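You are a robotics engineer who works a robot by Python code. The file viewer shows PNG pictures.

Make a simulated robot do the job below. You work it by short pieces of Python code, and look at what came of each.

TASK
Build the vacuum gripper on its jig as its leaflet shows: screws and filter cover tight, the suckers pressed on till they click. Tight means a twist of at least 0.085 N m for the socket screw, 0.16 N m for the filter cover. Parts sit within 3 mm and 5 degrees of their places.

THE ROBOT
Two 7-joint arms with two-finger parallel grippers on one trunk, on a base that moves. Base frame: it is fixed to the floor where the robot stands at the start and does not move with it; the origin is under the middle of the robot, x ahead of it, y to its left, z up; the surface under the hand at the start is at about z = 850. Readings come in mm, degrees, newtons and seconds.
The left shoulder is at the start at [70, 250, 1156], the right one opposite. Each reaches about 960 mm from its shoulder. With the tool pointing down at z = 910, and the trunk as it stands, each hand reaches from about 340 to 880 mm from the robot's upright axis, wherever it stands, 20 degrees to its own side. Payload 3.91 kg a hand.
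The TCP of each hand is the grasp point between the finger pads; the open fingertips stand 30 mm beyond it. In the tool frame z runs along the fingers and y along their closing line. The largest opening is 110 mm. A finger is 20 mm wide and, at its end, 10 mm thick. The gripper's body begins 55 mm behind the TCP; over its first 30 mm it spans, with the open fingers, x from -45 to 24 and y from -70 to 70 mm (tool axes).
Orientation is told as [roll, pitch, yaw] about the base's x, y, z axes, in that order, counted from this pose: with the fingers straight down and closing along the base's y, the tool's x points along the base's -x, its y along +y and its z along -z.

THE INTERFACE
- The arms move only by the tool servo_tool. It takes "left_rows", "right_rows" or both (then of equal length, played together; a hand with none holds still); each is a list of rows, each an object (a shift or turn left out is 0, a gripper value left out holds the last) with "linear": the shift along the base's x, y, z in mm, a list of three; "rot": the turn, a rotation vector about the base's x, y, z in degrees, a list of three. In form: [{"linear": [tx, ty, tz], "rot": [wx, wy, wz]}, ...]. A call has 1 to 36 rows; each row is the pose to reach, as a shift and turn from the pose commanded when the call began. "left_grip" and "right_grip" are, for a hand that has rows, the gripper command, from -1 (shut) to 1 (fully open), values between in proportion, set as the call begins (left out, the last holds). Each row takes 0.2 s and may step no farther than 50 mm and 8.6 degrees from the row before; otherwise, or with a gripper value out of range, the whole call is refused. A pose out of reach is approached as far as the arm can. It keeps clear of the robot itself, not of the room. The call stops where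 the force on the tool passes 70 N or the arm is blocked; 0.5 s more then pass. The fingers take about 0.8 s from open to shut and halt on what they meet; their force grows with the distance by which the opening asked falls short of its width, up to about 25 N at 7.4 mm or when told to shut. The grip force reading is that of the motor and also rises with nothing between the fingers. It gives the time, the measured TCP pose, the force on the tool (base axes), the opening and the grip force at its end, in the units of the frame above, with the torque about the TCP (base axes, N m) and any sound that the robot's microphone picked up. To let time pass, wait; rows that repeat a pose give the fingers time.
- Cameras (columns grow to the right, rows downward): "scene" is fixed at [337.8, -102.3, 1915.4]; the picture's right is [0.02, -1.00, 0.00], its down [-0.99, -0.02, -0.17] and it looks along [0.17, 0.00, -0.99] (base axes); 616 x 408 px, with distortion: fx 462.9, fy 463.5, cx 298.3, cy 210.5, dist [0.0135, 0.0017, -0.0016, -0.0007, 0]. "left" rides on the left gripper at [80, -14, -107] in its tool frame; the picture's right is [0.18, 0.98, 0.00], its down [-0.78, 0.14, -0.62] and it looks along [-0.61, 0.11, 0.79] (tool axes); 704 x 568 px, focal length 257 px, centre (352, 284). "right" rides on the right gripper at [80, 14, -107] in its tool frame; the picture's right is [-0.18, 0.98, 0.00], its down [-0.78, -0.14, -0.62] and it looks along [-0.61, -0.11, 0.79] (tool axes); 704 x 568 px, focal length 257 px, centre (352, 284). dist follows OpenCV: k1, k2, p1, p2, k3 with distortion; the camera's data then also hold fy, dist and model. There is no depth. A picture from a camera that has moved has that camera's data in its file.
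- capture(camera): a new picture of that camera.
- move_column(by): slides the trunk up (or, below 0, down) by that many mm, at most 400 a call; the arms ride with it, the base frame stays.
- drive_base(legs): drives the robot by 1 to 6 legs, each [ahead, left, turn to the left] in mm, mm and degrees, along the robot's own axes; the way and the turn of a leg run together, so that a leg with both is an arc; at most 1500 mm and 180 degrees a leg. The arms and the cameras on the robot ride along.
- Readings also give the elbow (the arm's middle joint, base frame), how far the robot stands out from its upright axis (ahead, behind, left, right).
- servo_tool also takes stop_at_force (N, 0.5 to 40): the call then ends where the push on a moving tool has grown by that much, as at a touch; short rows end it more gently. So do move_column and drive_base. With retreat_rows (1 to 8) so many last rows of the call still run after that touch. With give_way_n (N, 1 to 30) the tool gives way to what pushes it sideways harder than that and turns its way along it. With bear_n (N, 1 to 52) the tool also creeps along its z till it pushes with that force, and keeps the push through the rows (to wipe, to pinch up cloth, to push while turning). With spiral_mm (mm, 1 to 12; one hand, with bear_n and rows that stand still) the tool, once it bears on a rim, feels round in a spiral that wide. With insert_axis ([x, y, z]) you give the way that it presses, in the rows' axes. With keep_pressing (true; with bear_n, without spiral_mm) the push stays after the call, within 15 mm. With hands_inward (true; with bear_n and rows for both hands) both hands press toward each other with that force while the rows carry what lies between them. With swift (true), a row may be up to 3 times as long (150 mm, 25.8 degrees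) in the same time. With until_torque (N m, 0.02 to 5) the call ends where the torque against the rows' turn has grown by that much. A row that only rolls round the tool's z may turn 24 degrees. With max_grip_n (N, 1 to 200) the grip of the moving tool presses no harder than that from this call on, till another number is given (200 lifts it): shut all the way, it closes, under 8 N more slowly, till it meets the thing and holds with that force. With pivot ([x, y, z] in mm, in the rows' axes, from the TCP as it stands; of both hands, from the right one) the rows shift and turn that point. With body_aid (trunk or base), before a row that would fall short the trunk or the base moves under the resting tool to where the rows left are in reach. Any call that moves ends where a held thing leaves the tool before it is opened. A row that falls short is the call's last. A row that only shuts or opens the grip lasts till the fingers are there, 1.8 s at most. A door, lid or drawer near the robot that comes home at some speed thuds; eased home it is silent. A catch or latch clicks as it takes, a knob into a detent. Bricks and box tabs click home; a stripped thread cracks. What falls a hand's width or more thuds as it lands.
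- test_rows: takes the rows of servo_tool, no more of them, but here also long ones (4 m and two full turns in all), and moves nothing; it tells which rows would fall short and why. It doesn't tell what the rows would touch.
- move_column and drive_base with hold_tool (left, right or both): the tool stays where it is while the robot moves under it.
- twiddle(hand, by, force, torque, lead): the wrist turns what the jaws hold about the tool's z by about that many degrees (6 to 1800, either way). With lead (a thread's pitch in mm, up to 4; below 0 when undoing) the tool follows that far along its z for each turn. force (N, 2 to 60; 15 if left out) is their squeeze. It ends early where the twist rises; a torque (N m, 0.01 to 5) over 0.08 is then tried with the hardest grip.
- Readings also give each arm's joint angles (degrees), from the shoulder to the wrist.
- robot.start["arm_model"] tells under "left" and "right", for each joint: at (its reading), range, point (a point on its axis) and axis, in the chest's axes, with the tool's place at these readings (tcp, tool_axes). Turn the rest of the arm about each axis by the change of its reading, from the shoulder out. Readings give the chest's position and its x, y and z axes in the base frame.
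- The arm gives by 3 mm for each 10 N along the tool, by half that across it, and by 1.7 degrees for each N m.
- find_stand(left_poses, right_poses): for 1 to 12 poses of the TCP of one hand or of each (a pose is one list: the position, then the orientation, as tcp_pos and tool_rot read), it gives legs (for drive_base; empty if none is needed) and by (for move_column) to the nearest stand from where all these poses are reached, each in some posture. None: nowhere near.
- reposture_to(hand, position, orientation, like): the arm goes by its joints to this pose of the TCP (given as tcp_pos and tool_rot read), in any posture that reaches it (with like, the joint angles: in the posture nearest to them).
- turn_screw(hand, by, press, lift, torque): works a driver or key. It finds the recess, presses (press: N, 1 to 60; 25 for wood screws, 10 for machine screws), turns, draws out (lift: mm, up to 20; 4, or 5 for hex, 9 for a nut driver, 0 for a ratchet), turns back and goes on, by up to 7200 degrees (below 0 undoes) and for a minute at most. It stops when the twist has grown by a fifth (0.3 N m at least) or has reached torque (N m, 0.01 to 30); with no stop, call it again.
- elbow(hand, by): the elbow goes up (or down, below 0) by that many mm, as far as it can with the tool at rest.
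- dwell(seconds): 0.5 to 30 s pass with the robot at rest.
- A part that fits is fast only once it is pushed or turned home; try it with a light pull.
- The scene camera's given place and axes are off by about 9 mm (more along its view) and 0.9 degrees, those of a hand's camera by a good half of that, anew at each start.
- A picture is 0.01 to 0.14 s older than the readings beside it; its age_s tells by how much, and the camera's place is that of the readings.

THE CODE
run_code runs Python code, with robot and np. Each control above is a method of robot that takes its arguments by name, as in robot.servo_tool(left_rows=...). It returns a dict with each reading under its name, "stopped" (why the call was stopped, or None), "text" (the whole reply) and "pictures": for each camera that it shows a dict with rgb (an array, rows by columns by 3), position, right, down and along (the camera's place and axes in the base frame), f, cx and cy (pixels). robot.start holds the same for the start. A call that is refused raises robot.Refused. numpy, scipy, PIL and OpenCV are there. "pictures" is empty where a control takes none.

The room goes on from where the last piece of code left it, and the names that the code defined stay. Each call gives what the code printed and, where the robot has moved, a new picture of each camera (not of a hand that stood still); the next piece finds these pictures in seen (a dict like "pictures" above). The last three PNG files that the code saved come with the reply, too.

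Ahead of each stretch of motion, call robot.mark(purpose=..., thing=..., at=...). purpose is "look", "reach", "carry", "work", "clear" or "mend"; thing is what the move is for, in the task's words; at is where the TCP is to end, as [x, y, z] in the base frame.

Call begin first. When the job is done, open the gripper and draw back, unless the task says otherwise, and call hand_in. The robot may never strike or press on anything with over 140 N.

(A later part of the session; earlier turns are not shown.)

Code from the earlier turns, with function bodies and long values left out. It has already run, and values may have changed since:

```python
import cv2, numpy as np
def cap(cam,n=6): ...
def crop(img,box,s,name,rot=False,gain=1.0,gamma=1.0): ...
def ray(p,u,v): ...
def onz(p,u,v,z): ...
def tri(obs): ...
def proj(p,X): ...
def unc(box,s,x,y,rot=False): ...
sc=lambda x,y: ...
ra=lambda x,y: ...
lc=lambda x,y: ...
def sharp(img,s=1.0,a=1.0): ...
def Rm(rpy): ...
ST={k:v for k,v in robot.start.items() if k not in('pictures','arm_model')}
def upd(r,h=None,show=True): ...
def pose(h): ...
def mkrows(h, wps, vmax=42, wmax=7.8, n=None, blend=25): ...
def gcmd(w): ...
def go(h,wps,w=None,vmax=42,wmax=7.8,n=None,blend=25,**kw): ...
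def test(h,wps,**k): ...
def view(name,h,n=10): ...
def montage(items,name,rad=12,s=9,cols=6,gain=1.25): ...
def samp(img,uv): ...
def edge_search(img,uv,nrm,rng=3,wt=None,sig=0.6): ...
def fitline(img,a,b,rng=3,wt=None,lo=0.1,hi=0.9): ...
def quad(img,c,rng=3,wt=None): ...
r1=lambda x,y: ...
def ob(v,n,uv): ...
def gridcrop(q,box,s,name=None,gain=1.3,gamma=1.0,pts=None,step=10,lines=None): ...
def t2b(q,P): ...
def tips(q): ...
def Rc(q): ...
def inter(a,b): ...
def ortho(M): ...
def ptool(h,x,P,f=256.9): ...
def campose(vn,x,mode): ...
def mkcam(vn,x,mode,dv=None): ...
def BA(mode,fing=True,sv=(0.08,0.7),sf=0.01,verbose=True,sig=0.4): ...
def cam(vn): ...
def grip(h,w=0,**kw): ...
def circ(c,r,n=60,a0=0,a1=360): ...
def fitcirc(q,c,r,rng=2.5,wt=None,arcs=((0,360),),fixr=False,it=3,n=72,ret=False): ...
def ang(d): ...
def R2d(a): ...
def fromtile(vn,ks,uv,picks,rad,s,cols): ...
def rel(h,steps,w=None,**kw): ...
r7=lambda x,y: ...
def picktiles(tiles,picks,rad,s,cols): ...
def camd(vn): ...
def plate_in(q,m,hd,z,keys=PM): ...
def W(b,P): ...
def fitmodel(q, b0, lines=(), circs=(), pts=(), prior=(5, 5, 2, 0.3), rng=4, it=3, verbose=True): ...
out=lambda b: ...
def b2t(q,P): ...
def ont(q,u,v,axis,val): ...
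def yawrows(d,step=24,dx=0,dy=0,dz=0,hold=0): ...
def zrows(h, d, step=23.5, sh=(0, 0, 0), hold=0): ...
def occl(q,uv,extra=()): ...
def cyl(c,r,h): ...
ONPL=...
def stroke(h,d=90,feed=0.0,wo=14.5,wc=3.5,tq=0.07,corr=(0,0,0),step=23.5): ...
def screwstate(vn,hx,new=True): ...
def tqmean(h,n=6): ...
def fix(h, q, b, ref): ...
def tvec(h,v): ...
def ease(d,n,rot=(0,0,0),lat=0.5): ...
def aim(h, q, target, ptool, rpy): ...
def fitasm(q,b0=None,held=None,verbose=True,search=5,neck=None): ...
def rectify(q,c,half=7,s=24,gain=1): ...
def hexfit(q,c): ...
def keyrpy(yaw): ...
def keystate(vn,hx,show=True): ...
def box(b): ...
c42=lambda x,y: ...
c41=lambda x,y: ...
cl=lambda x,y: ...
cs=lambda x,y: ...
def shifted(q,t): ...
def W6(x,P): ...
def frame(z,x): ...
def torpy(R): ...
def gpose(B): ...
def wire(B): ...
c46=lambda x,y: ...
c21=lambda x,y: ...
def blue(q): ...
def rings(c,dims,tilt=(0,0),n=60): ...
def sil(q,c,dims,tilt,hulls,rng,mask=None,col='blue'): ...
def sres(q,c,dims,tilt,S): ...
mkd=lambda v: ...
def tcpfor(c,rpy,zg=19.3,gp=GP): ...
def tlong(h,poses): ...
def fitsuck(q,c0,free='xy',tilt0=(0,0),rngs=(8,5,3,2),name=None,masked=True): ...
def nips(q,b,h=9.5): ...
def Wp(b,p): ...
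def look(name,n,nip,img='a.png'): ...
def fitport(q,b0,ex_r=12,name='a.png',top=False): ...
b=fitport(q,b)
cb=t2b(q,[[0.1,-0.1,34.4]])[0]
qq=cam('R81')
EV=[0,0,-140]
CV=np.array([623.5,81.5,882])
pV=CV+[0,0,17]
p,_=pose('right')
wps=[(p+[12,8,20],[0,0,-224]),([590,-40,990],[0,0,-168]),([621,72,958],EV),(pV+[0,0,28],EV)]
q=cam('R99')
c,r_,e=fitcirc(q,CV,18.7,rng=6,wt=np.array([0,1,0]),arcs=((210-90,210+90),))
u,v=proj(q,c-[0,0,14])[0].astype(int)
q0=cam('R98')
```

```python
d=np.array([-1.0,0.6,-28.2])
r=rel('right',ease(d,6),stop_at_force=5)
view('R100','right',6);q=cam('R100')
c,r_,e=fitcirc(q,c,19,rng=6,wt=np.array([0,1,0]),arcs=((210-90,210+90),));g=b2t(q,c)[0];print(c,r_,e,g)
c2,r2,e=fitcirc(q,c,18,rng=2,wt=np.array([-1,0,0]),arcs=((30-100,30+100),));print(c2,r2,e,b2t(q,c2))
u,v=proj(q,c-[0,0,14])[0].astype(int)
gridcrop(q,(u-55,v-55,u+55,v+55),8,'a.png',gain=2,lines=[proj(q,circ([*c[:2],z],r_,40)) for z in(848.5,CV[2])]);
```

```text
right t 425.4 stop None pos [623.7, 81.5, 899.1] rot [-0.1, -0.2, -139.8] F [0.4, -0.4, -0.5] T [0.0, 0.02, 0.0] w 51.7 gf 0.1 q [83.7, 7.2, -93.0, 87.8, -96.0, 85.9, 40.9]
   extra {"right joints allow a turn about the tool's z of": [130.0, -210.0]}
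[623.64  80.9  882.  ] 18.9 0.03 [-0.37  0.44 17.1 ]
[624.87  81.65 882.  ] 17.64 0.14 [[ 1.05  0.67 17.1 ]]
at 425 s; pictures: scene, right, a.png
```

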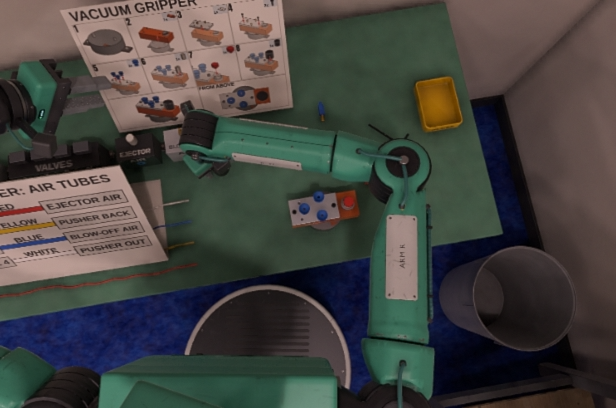

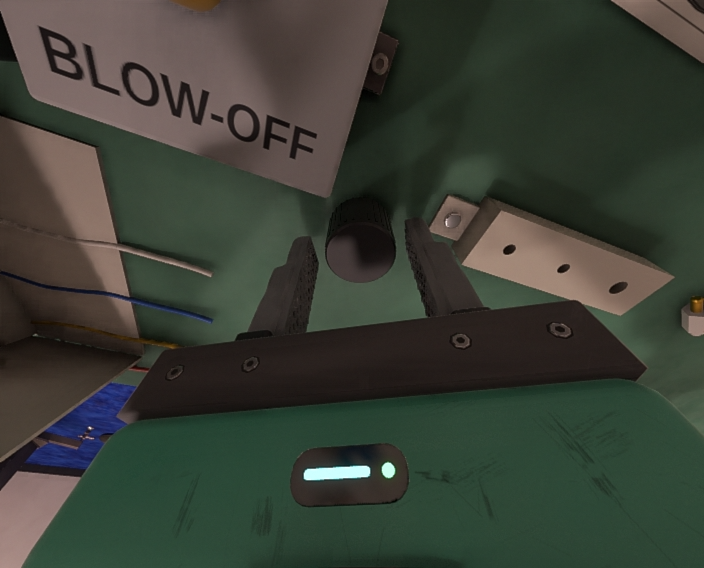

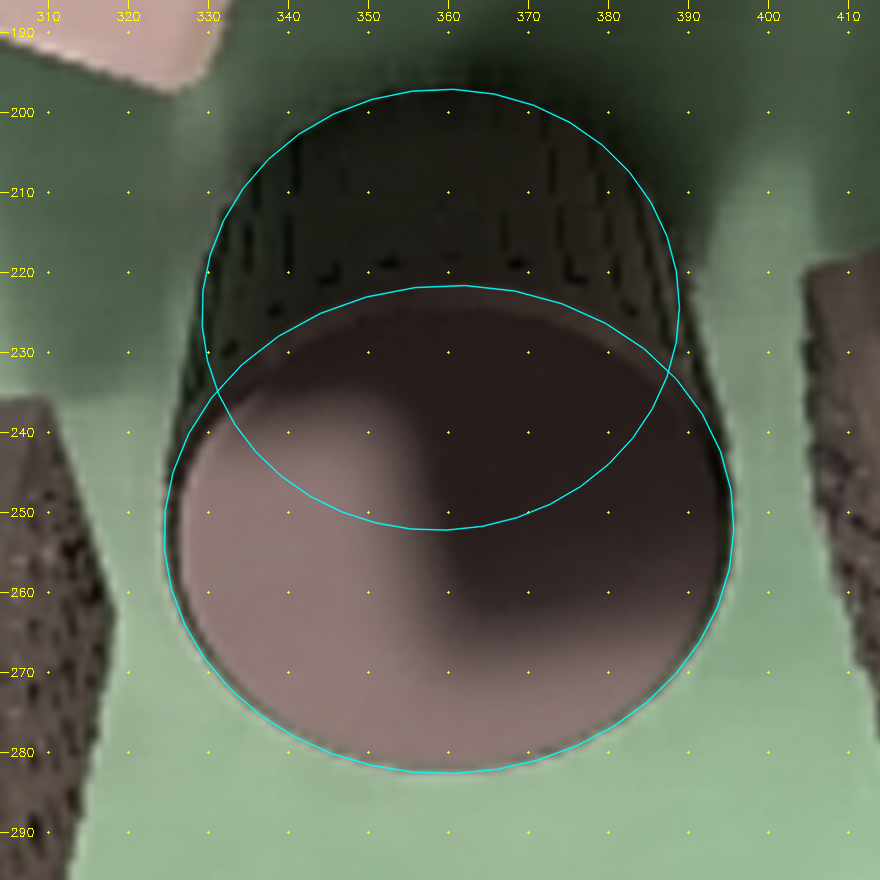

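```python
r=grip('right',0);assert 33<ST['right_grip_width']<41
EW=[0,0,30];pH=np.array([530.3,-209.8,997.5]);p,_=pose('right')
robot.mark(purpose='carry',thing='filter cover',at=[530,-210,968])
wps=[(p+[-3,-10,55],EV),([580,-110,1018],[0,0,-45]),(pH+[5,10,14],[0,0,24]),(pH,EW)]
test('right',wps)
r=go('right',wps,blend=30)
view('R101','right',8);q=cam('R101')
ONPL['neck']=((75.6,0,-8),15.5,28)
b=fitasm(q,held=(20,15,52))
CT=np.array([-0.3,0,50.6]);cb=t2b(q,[CT])[0];print(cb,cb-Wp(b,[75.6,0,1]))
gridcrop(q,(300,165,420,290),7,'a.png',gain=1.6,lines=[proj(q,circ(cb,18.9,40)),proj(q,circ(cb+[0,0,33.5],18.9,40))]+[proj(q,W(b,circ([75.6,0,z],rr,40))) for rr,z in((14.8,1),(14.8,-8))]);
```

```text
right t 425.9 stop None pos [623.4, 81.4, 899.1] rot [0.1, 0.1, -139.9] F [-0.8, 1.7, -0.9] T [0.02, -0.02, 0.03] w 36.8 gf 25.1 q [83.7, 7.3, -93.1, 88.1, -96.4, 85.8, 41.2]
   extra {'left_mean force': [0.02, -0.28, 0.18], 'right_mean force': [0.03, -0.08, 0.12], "right joints allow a turn about the tool's z of": [130.0, -210.0]}
every row is in reach
right t 432.2 stop None pos [530.4, -208.3, 999.4] rot [-0.4, -0.1, 30.2] F [0.5, 0.0, -0.7] T [0.0, 0.01, 0.03] w 36.8 gf 25.4 q [89.1, 52.8, -84.6, 126.5, -88.1, 94.2, -136.4]
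   extra {"right joints allow a turn about the tool's z of": [310.0, -30.0]}
asm [ 517.13 -135.06  919.04  -79.46] sd [0.05 0.06 0.14 0.06] {'bf': (0.01, 25), 'm-': (0.05, 40), 'pd2': (-0.16, 16), 't+': (-0.03, 13), 't-': (-0.05, 43), 'te': (-0.04, 16), 'tf': (0.01, 13)}
[ 530.91 -208.41  948.8 ] [-0.04  0.98 28.77]
at 432 s; pictures: scene, right, a.png
```

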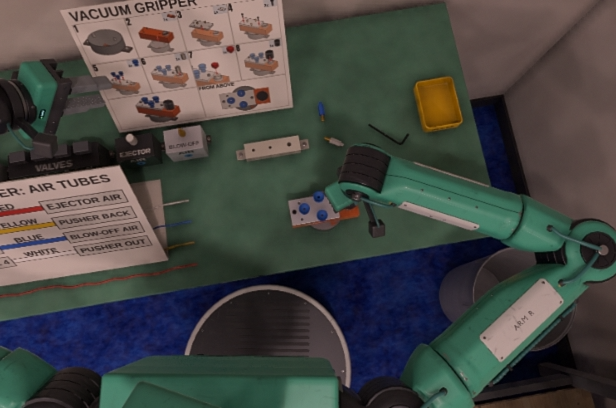

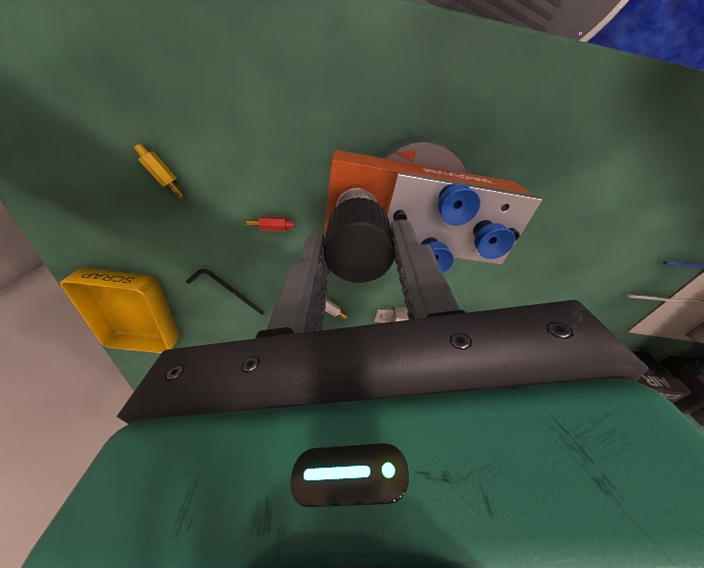

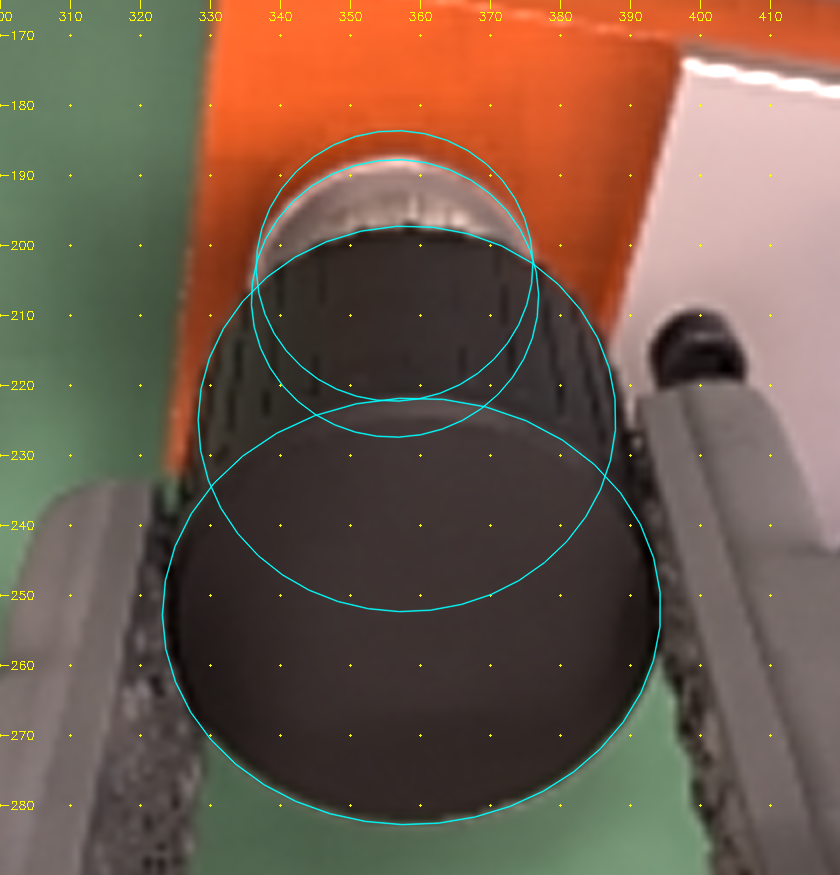

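```python
def lookc(name,n=8):
    view(name,'right',n);q=cam(name)
    b=fitasm(q,held=(20,15,52))
    cb=t2b(q,[CT])[0];print(cb,'cover bottom rel. neck top',cb-Wp(b,[75.6,0,1]))
    gridcrop(q,(300,165,420,290),7,'a.png',gain=1.6,lines=[proj(q,circ(cb,18.9,40)),proj(q,circ(cb+[0,0,33.5],18.9,40))]+[proj(q,W(b,circ([75.6,0,z],rr,40))) for rr,z in((14.8,1),(14.8,-8))]);return q,b
r=rel('right',[(-0.2,-1.0,-3),(-0.3,-1.5,-8),(-0.3,-1.5,-13),(-0.3,-1.5,-18),(-0.3,-1.5,-22.5),(-0.3,-1.5,-25),(-0.3,-1.5,-26)],stop_at_force=4)
q,b=lookc('R102')
```

```text
right t 434.1 stop None pos [529.8, -209.5, 972.0] rot [-0.4, -0.1, 30.2] F [0.2, 0.4, -0.2] T [-0.02, -0.02, 0.01] w 36.8 gf 25.4 q [86.3, 53.1, -86.1, 126.7, -91.7, 92.2, -136.6]
   extra {"right joints allow a turn about the tool's z of": [310.0, -30.0]}
asm [ 516.82 -134.95  919.06  -79.51] sd [0.04 0.07 0.12 0.05] {'bf': (0.03, 17), 'm-': (0.0, 46), 'pd2': (-0.31, 16), 't+': (-0.05, 8), 't-': (-0.04, 44), 'te': (-0.03, 14), 'tf': (-0.07, 9)}
[ 530.31 -209.61  921.4 ] cover bottom rel. neck top [-0.27 -0.32  1.34]
at 434 s; pictures: scene, right, a.png
```

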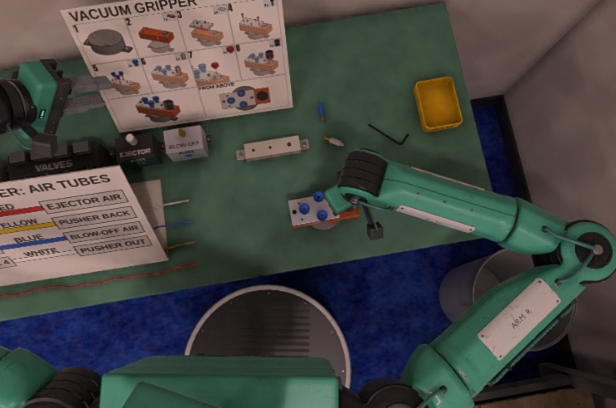

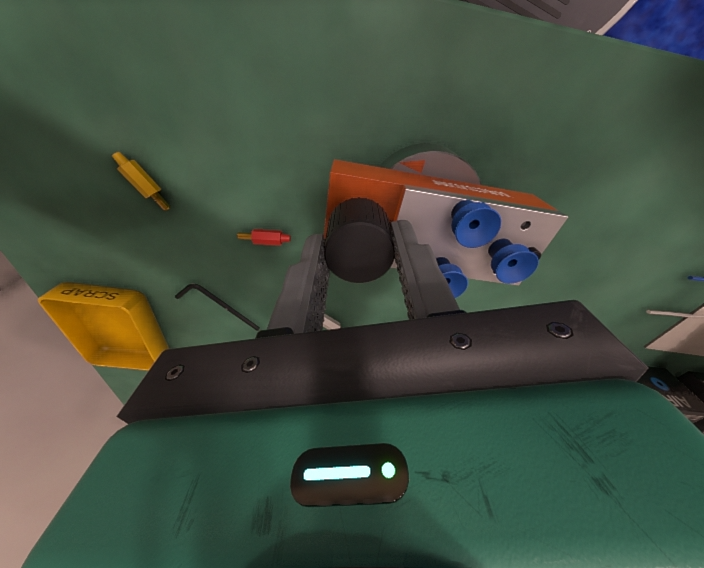

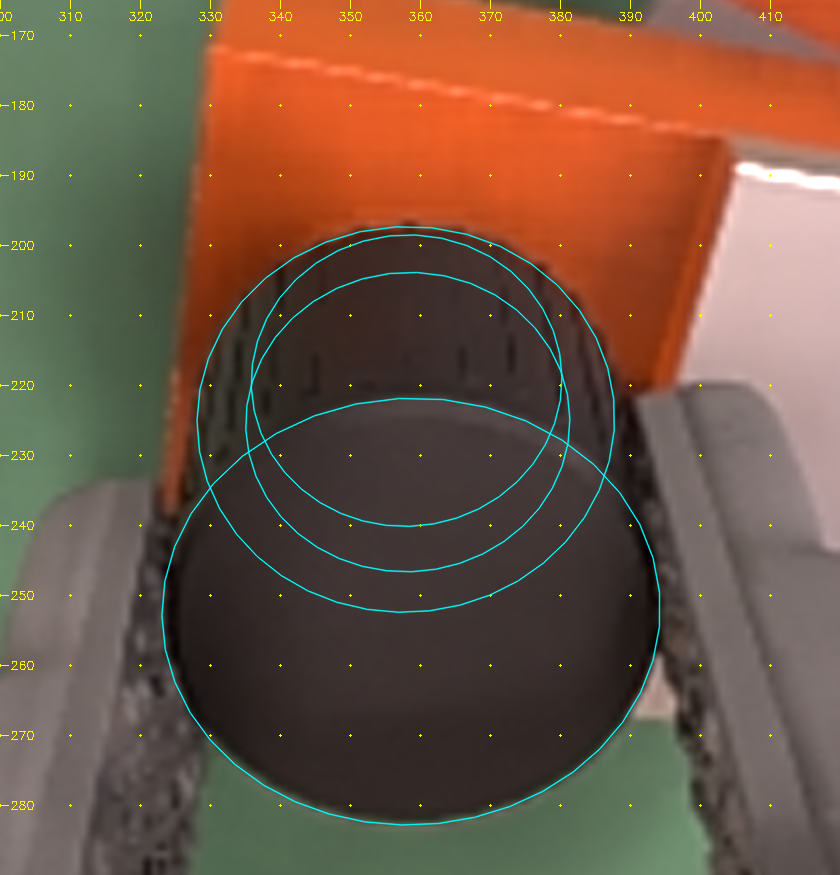

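```python
r=rel('right',[(0,0,-z) for z in np.arange(1,11.1,1)],stop_at_force=5)
q,b=lookc('R103')
```

```text
right t 436.2 stop stopped in row 8 (right hand): the force on the tool changed by as much as was asked; the commanded pose now lies on the row's line, as far along as the tool got pos [529.5, -210.3, 966.1] rot [-0.3, -0.3, 30.0] F [0.8, 0.5, 0.5] T [0.05, -0.02, -0.01] w 36.8 gf 25.0 q [85.8, 53.2, -86.2, 126.6, -92.3, 91.8, -136.7]
   extra {"right joints allow a turn about the tool's z of": [310.0, -30.0], 'stopped in row 8 (right hand)': "the force on the tool changed by as much as was asked; the commanded pose now lies on the row's line, as far along as the tool got"}
asm [ 516.03 -135.8   917.65  -79.73] sd [0.04 0.07 0.11 0.05] {'bf': (0.03, 18), 'm-': (0.01, 46), 'pd2': (-0.23, 16), 't+': (-0.08, 9), 't-': (-0.04, 44), 'te': (-0.0, 14), 'tf': (-0.05, 8)}
[ 530.12 -210.25  915.5 ] cover bottom rel. neck top [ 0.6  -0.06 -3.15]
at 436 s; pictures: scene, right, a.png
```

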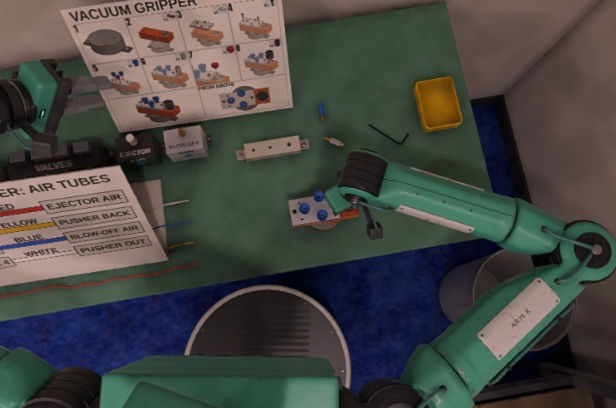

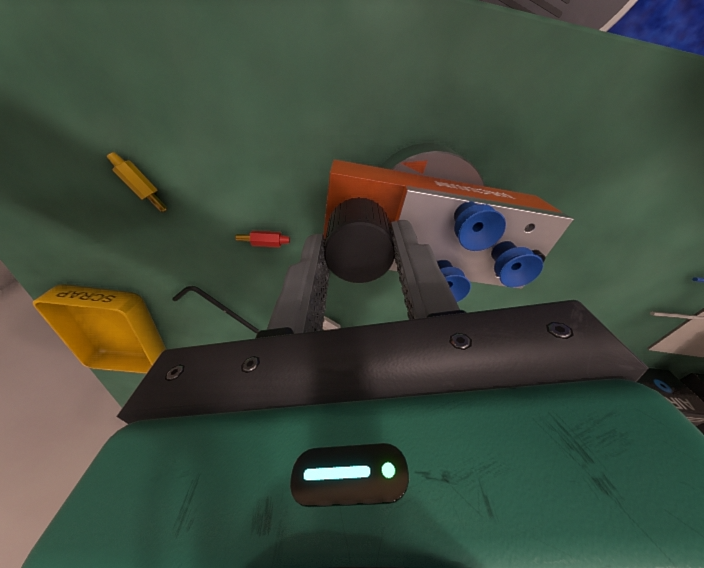

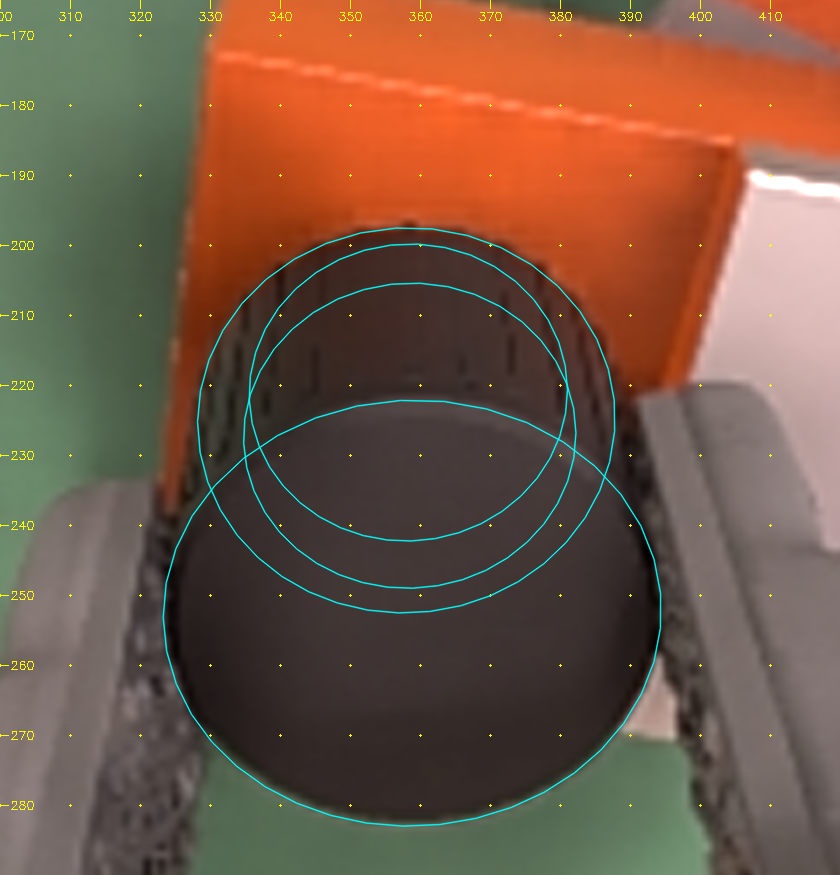

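```python
robot.mark(purpose='work',thing='filter cover',at=[530,-210,962])
A=np.r_[0,6,np.arange(21,282,15.3),290]
r=rel('right',[(0,0,-1.2-2.2*a/290,-a) for a in A]+[(0,0,-3.4,-290)]*2,until_torque=0.15)
q,b=lookc('R104')
```

```text
right t 440.9 stop None pos [530.7, -210.4, 965.0] rot [-0.1, 0.0, 100.2] F [-0.1, -1.0, 4.1] T [-0.03, 0.0, 0.02] w 36.8 gf 24.9 q [83.0, 53.0, -83.1, 126.5, -92.9, 93.5, 153.0]
   extra {'left_mean force': [-0.06, -0.39, 0.24], 'right_mean force': [0.21, -1.53, 3.79], "right joints allow a turn about the tool's z of": [20.0, -320.0]}
asm [ 517.28 -136.8   917.2   -79.72] sd [1.03 4.92 0.36 0.34] {'b+': (0.04, 12), 'b-': (0.01, 12)}
[ 530.73 -210.09  914.4 ] cover bottom rel. neck top [-0.04  1.1  -3.8 ]
at 441 s; pictures: scene, right, a.png
```

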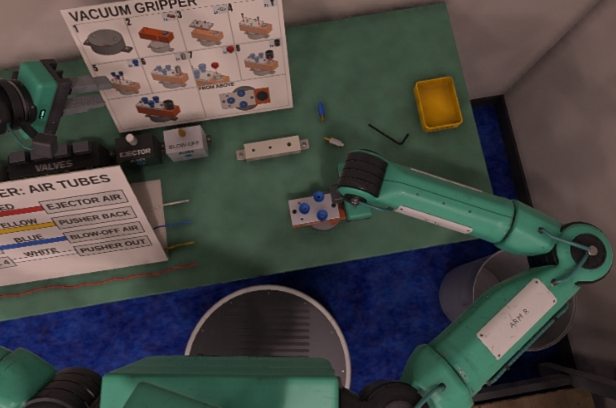

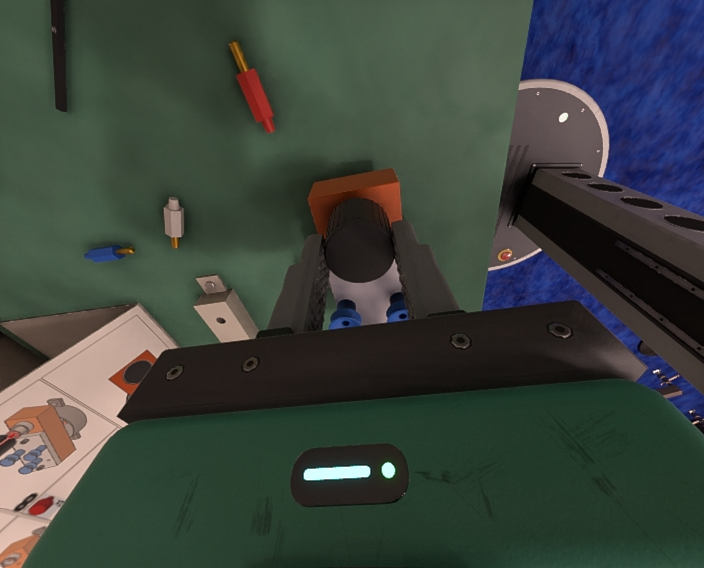

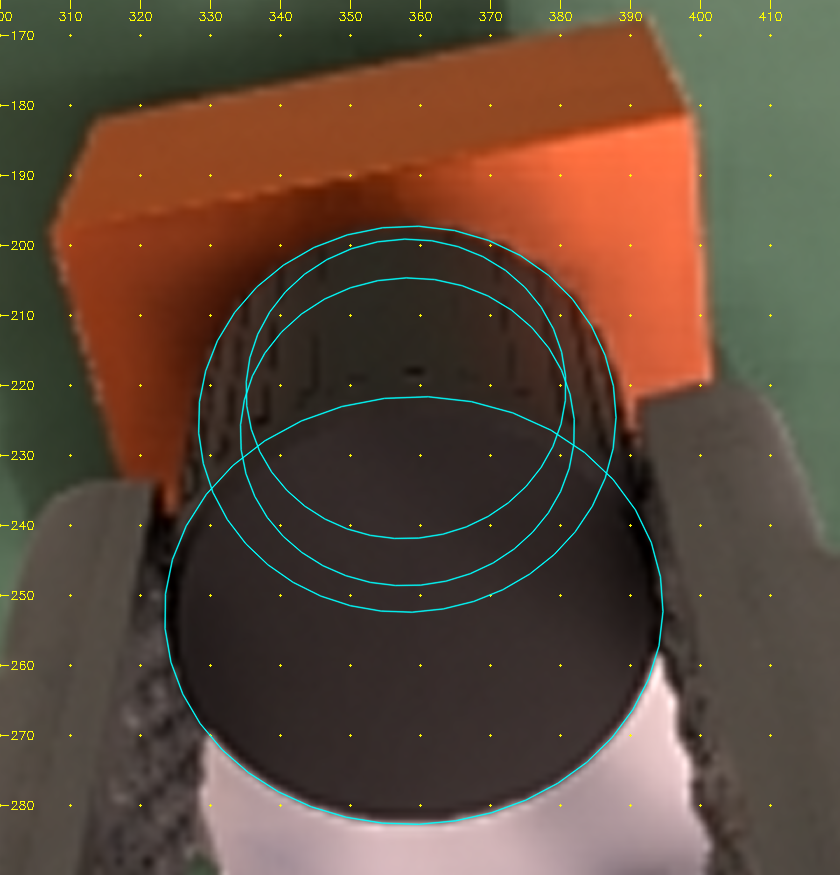

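```python
def back(deg,dz=1.2,w=47):
    n=int(np.ceil((deg-20)/23.5));B=np.r_[np.linspace(10,deg-10,n+1),deg]
    return rel('right',[(0,0,0,0)]+[(0,0,dz,a) for a in B],w=w)
r=back(290)
q,b=lookc('R105')
c2,r2,e=fitcirc(q,t2b(q,[[-0.3,0,17.1]])[0],18.9,rng=3,wt=None,arcs=((20-50,20+50),),fixr=True);print(b2t(q,c2),e)
```

```text
right t 444.9 stop None pos [530.5, -210.4, 964.0] rot [-0.4, 0.1, 30.1] F [-0.5, 0.9, 0.3] T [0.02, -0.02, 0.0] w 46.6 gf 0.1 q [85.4, 53.1, -85.8, 126.6, -92.3, 92.3, -136.7]
   extra {"right joints allow a turn about the tool's z of": [310.0, -30.0]}
asm [ 517.81 -135.51  917.62  -79.76] sd [0.04 0.07 0.11 0.05] {'bf': (0.03, 15), 'm-': (0.01, 47), 'pd2': (-0.12, 16), 't+': (-0.1, 13), 't-': (-0.05, 44), 'te': (-0.01, 14), 'tf': (0.0, 7)}
[ 530.86 -210.6   913.4 ] cover bottom rel. neck top [-0.38 -0.69 -5.22]
[[-1.48 -0.06 17.1 ]] 0.07
at 445 s; pictures: scene, right, a.png
```

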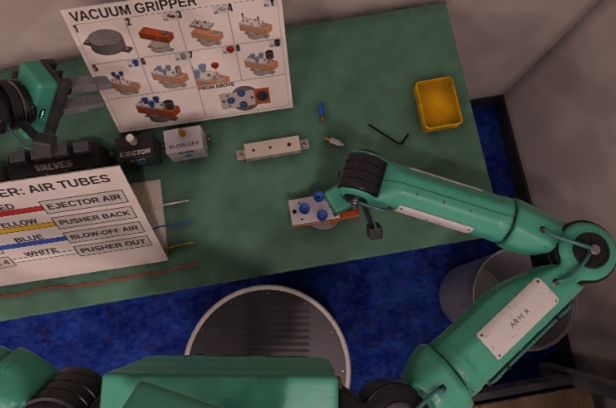

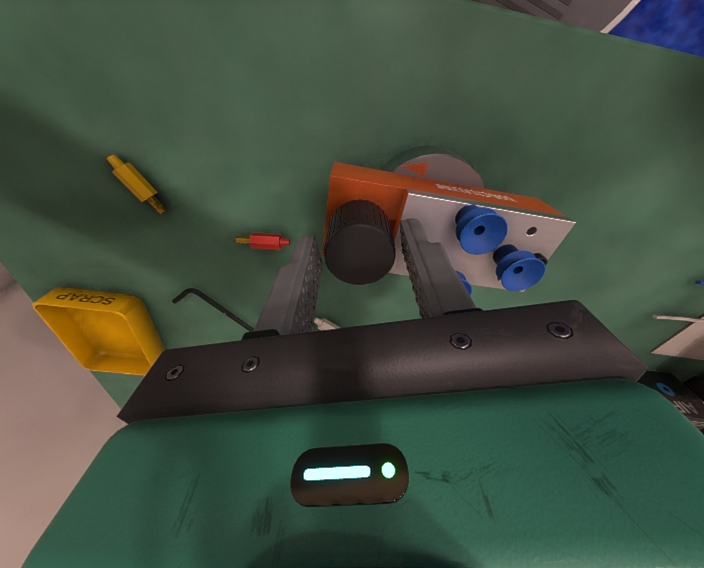

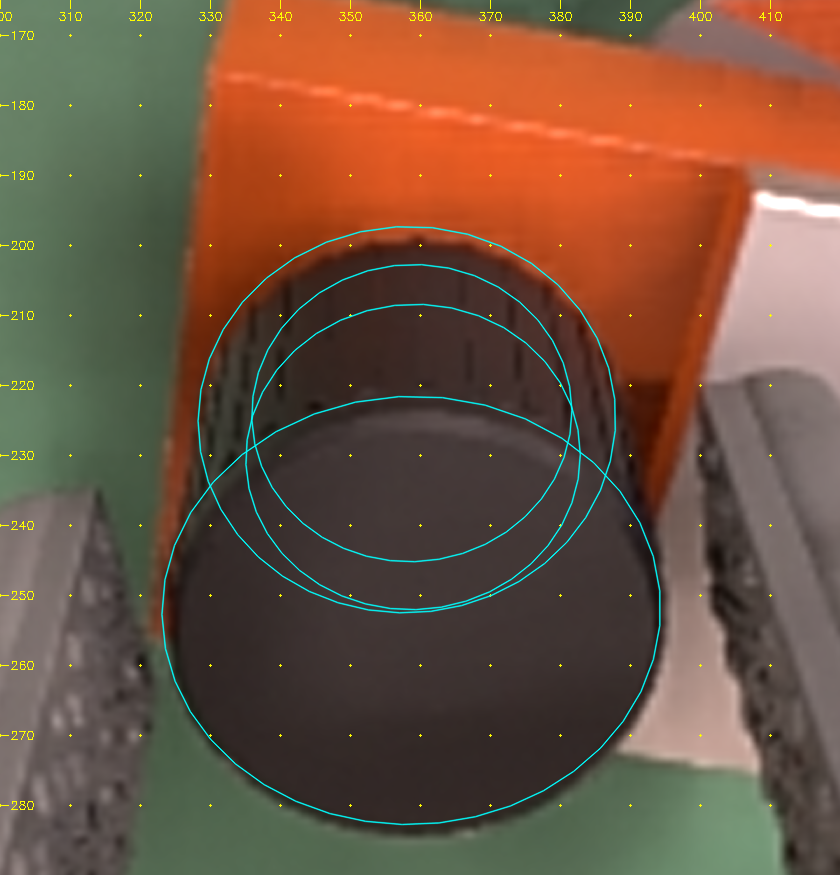

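```python
A=np.r_[5,np.arange(15,286,10),290]
r=rel('right',[(0.75,0.45,0,0)]*3+[(0.75,0.45,-0.6-2.2*a/290,-a) for a in A]+[(0.75,0.45,-2.8,-290)]*2,w=0,max_grip_n=15,until_torque=0.1)
view('R106','right',4); gridcrop(cam('R106'),(290,155,430,300),6,'a.png',gain=1.6)
```

```text
right t 452.7 stop None pos [530.4, -207.5, 963.0] rot [-0.4, 0.0, 99.8] F [-1.3, -1.7, 2.5] T [0.02, -0.05, 0.03] w 36.9 gf 14.7 q [82.7, 53.0, -82.9, 126.6, -93.3, 93.4, 153.3]
   extra {'left_mean force': [0.26, 0.38, 0.45], 'right_mean force': [0.52, -1.59, 1.95], "right joints allow a turn about the tool's z of": [20.0, -320.0]}
at 453 s; pictures: scene, right, a.png
```

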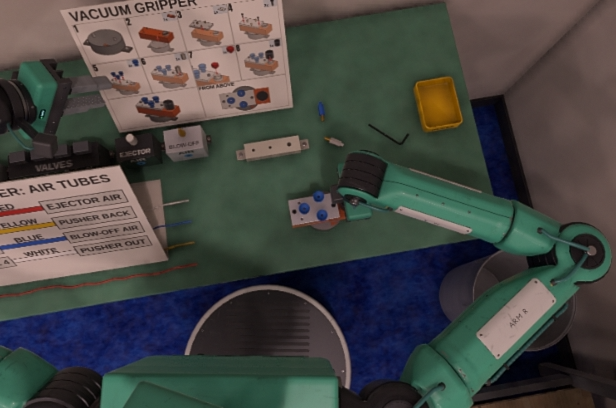

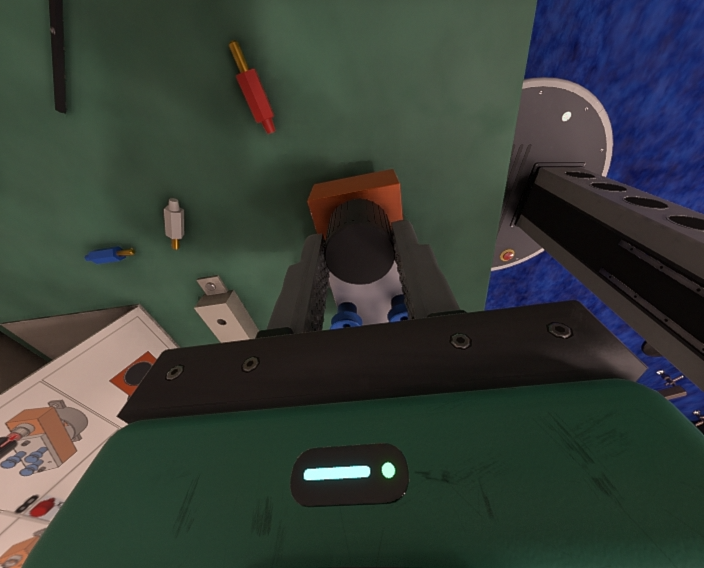

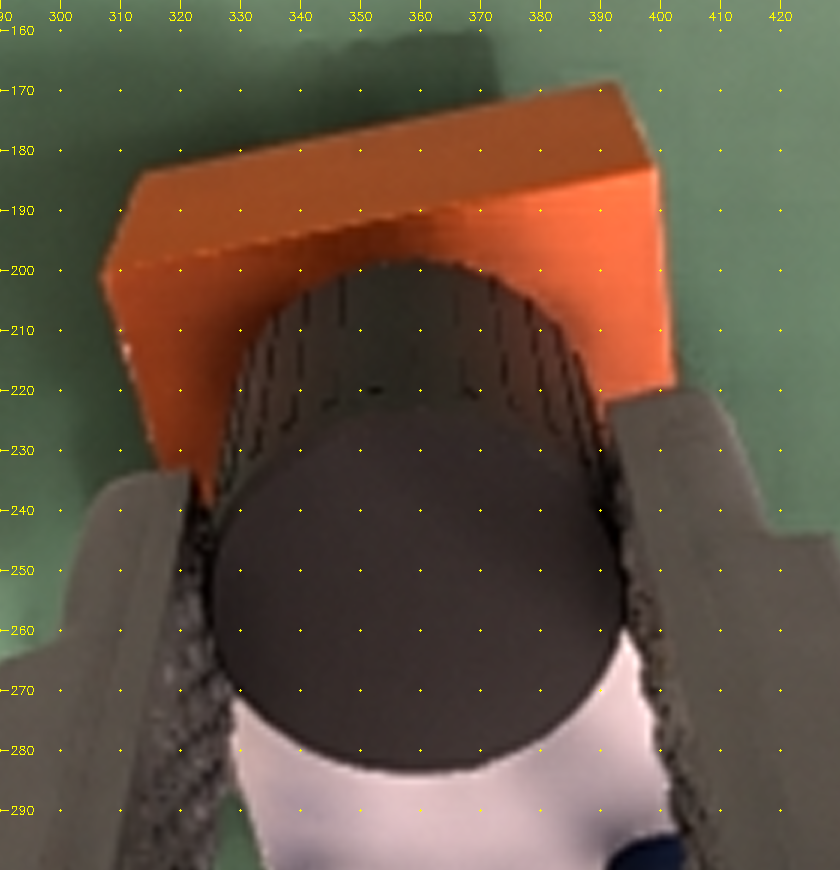

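```python
r=back(290,dz=1.2)
q,b=lookc('R107')
c2,r2,e=fitcirc(q,t2b(q,[[-0.3,0,17.1]])[0],18.9,rng=3,wt=None,arcs=((20-50,20+50),),fixr=True);g=b2t(q,c2)[0];print(g,e)
assert np.hypot(*g[:2])<1.8
dd=(c2-q['tcp'])[:2]*0.5
A=np.r_[4,np.arange(12,285,9)]
r=rel('right',[(*dd,0,0)]*3+[(*dd,-0.6-2.1*a/290,-a) for a in A],w=0,max_grip_n=15,until_torque=0.1)
view('R108','right',4);gridcrop(cam('R108'),(290,155,430,300),6,'b.png',gain=1.6);
```

```text
right t 456.5 stop None pos [530.7, -208.8, 963.7] rot [-0.2, -0.1, 30.0] F [0.1, -0.6, 0.4] T [0.03, 0.02, -0.01] w 46.9 gf 0.1 q [84.9, 53.0, -85.6, 126.6, -92.7, 92.2, -136.7]
   extra {"right joints allow a turn about the tool's z of": [310.0, -30.0]}
asm [ 518.15 -134.43  918.42  -79.47] sd [0.04 0.07 0.11 0.05] {'bf': (0.02, 18), 'm-': (0.02, 45), 'pd2': (-0.26, 16), 't+': (-0.09, 10), 't-': (-0.09, 42), 'te': (-0.02, 14), 'tf': (0.03, 7)}
[ 531.12 -208.76  913.1 ] cover bottom rel. neck top [-0.84  0.   -6.32]
[-1.13 -0.64 17.1 ] 0.09
right t 464.6 stop None pos [531.2, -209.2, 962.3] rot [-0.2, -0.3, 107.7] F [-3.5, -0.9, 5.0] T [0.01, -0.02, 0.03] w 36.7 gf 15.0 q [81.2, 53.0, -81.7, 126.4, -93.6, 93.8, 145.2]
   extra {"right joints allow a turn about the tool's z of": [20.0, -310.0]}
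at 465 s; pictures: scene, right, a.png, b.png
```

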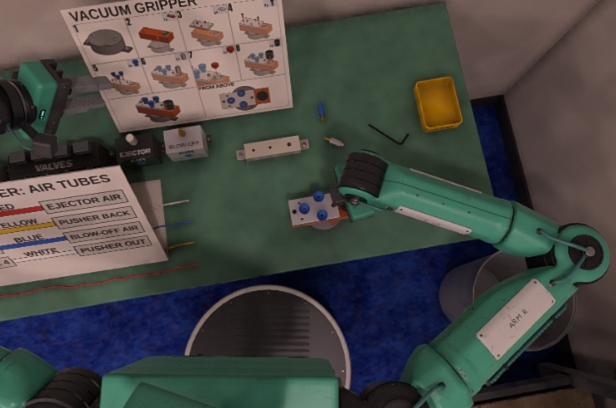

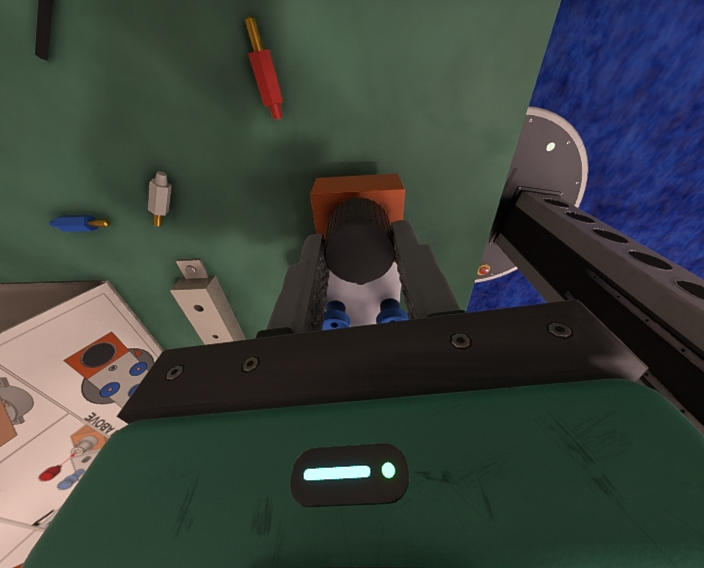

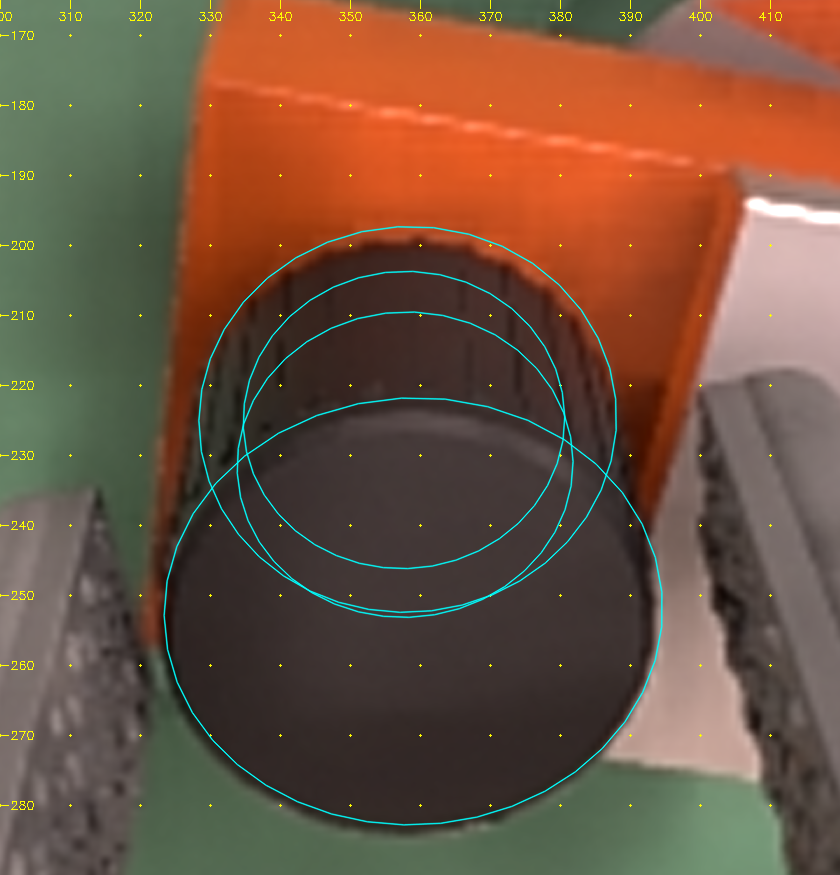

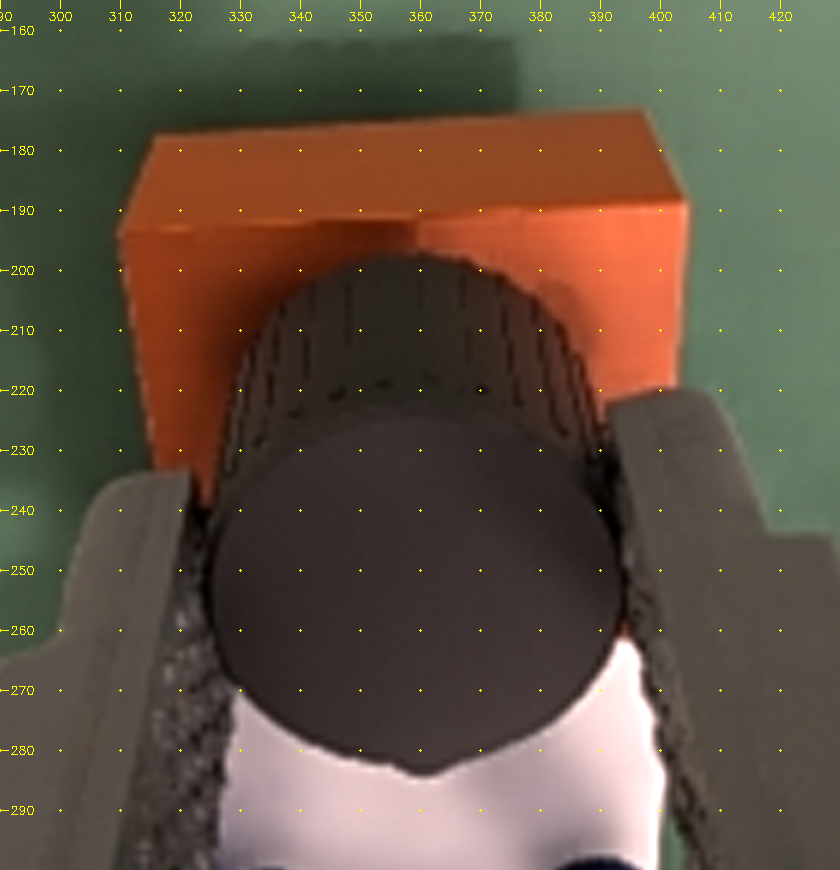

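```python
r=back(290,dz=1.6)
q,b=lookc('R109')
c2,r2,e=fitcirc(q,t2b(q,[[-0.3,0,17.1]])[0],18.9,rng=3,wt=None,arcs=((20-50,20+50),),fixr=True);g=b2t(q,c2)[0];print(g,e)
assert np.hypot(*g[:2])<1.8
dd=np.array([-0.3,-0.1])
A=np.r_[4,np.arange(12,285,9)]
r=rel('right',[(*dd,0,0)]*3+[(*dd,-0.6-1.4*a/290,-a) for a in A],w=0,max_grip_n=15,until_torque=0.1)
view('R110','right',4);gridcrop(cam('R110'),(290,155,430,300),6,'b.png',gain=1.6);
```

```text
right t 469.1 stop None pos [532.8, -207.6, 962.6] rot [-0.4, 0.1, 38.1] F [0.6, -0.2, 0.3] T [0.02, 0.0, -0.03] w 47.0 gf 0.0 q [84.2, 52.8, -85.3, 126.3, -93.2, 92.3, -144.9]
   extra {"right joints allow a turn about the tool's z of": [310.0, -20.0]}
asm [ 518.23 -133.62  919.67  -79.41] sd [0.04 0.07 0.11 0.05] {'bf': (-0.01, 23), 'm-': (0.03, 41), 'pd2': (-0.11, 16), 't+': (0.1, 5), 't-': (-0.04, 39), 'te': (-0.03, 14), 'tf': (0.14, 5)}
[ 533.18 -207.75  912.  ] cover bottom rel. neck top [ 1.07  0.19 -8.67]
[ 0.04  0.15 17.1 ] 0.04
right t 475.4 stop stopped in row 28 (right hand): the torque grew by the amount asked; the commanded pose is now the measured one pos [530.3, -210.3, 960.8] rot [-0.3, -0.5, -160.4] F [0.9, -0.6, 0.4] T [-0.05, 0.05, -0.2] w 36.9 gf 14.0 q [82.3, 53.0, -82.7, 126.4, -92.9, 93.7, 53.3]
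   extra {"right joints allow a turn about the tool's z of": [120.0, -220.0], 'stopped in row 28 (right hand)': 'the torque grew by the amount asked; the commanded pose is now the measured one'}
at 475 s; pictures: scene, right, a.png, b.png
```

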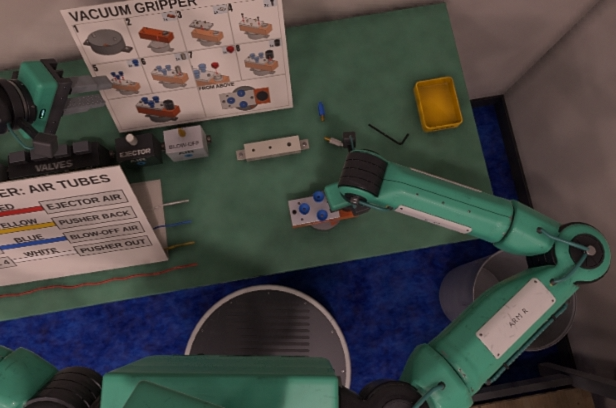

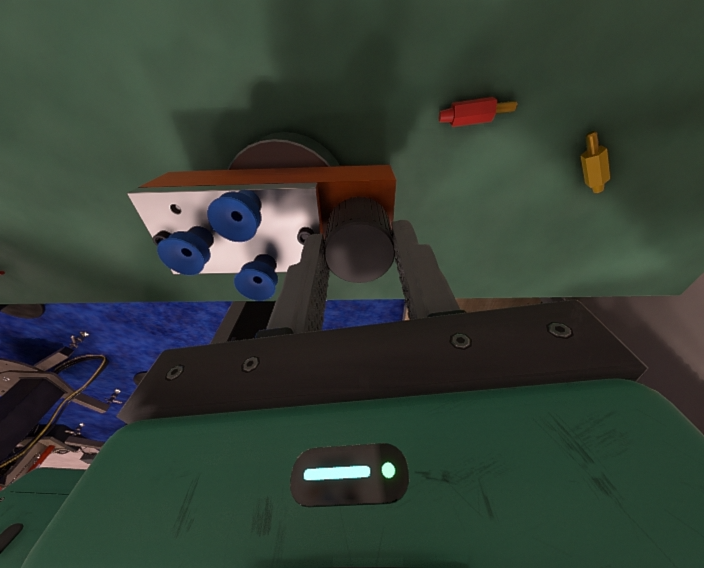

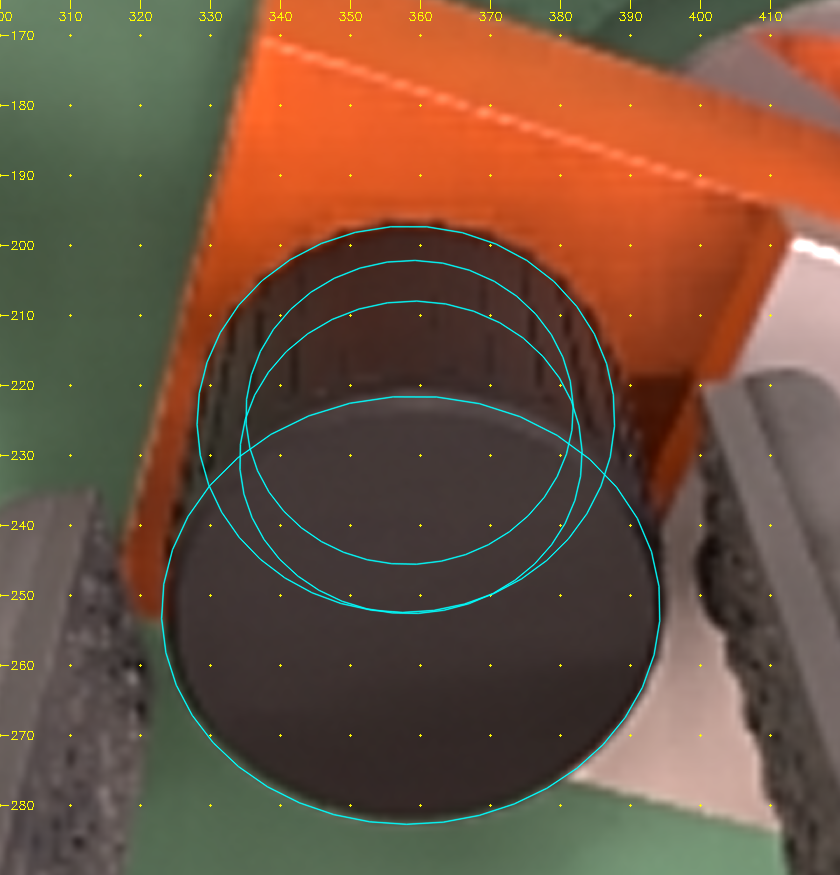

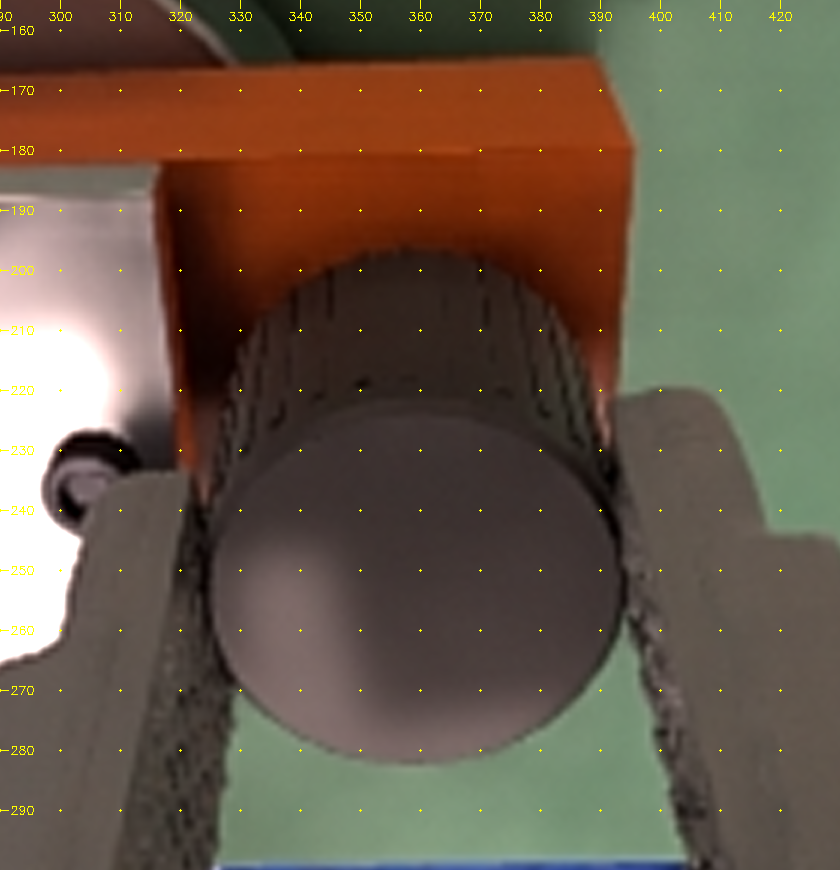

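```python
q,b=lookc('R111')
r=rel('right',[(0,0,-0.3,-0.4),(0,0,-0.4,-0.8),(0,0,-0.4,-0.8)])
o=[robot.capture(camera='right').get('right_ft_torque') for i in range(3)];print(o)
```

```text
asm [ 515.59 -135.97  918.09  -78.99] sd [0.06 0.06 0.11 0.06] {'bf': (0.04, 12), 'm+': (-0.27, 47), 'pd1': (-0.35, 14), 't+': (0.47, 43), 't-': (0.06, 10), 'te': (0.04, 13), 'tf': (-0.09, 14)}
[ 529.51 -210.3   910.21] cover bottom rel. neck top [-0.52 -0.12 -8.88]
right t 476.1 stop None pos [530.3, -210.3, 960.8] rot [-0.2, -0.5, -160.4] F [0.0, -0.9, 1.3] T [-0.01, -0.01, -0.02] w 36.8 gf 13.7 q [82.3, 53.0, -82.7, 126.3, -92.9, 93.7, 53.3]
   extra {"right joints allow a turn about the tool's z of": [120.0, -220.0]}
[None, None, None]
at 476 s; pictures: scene, a.png
```

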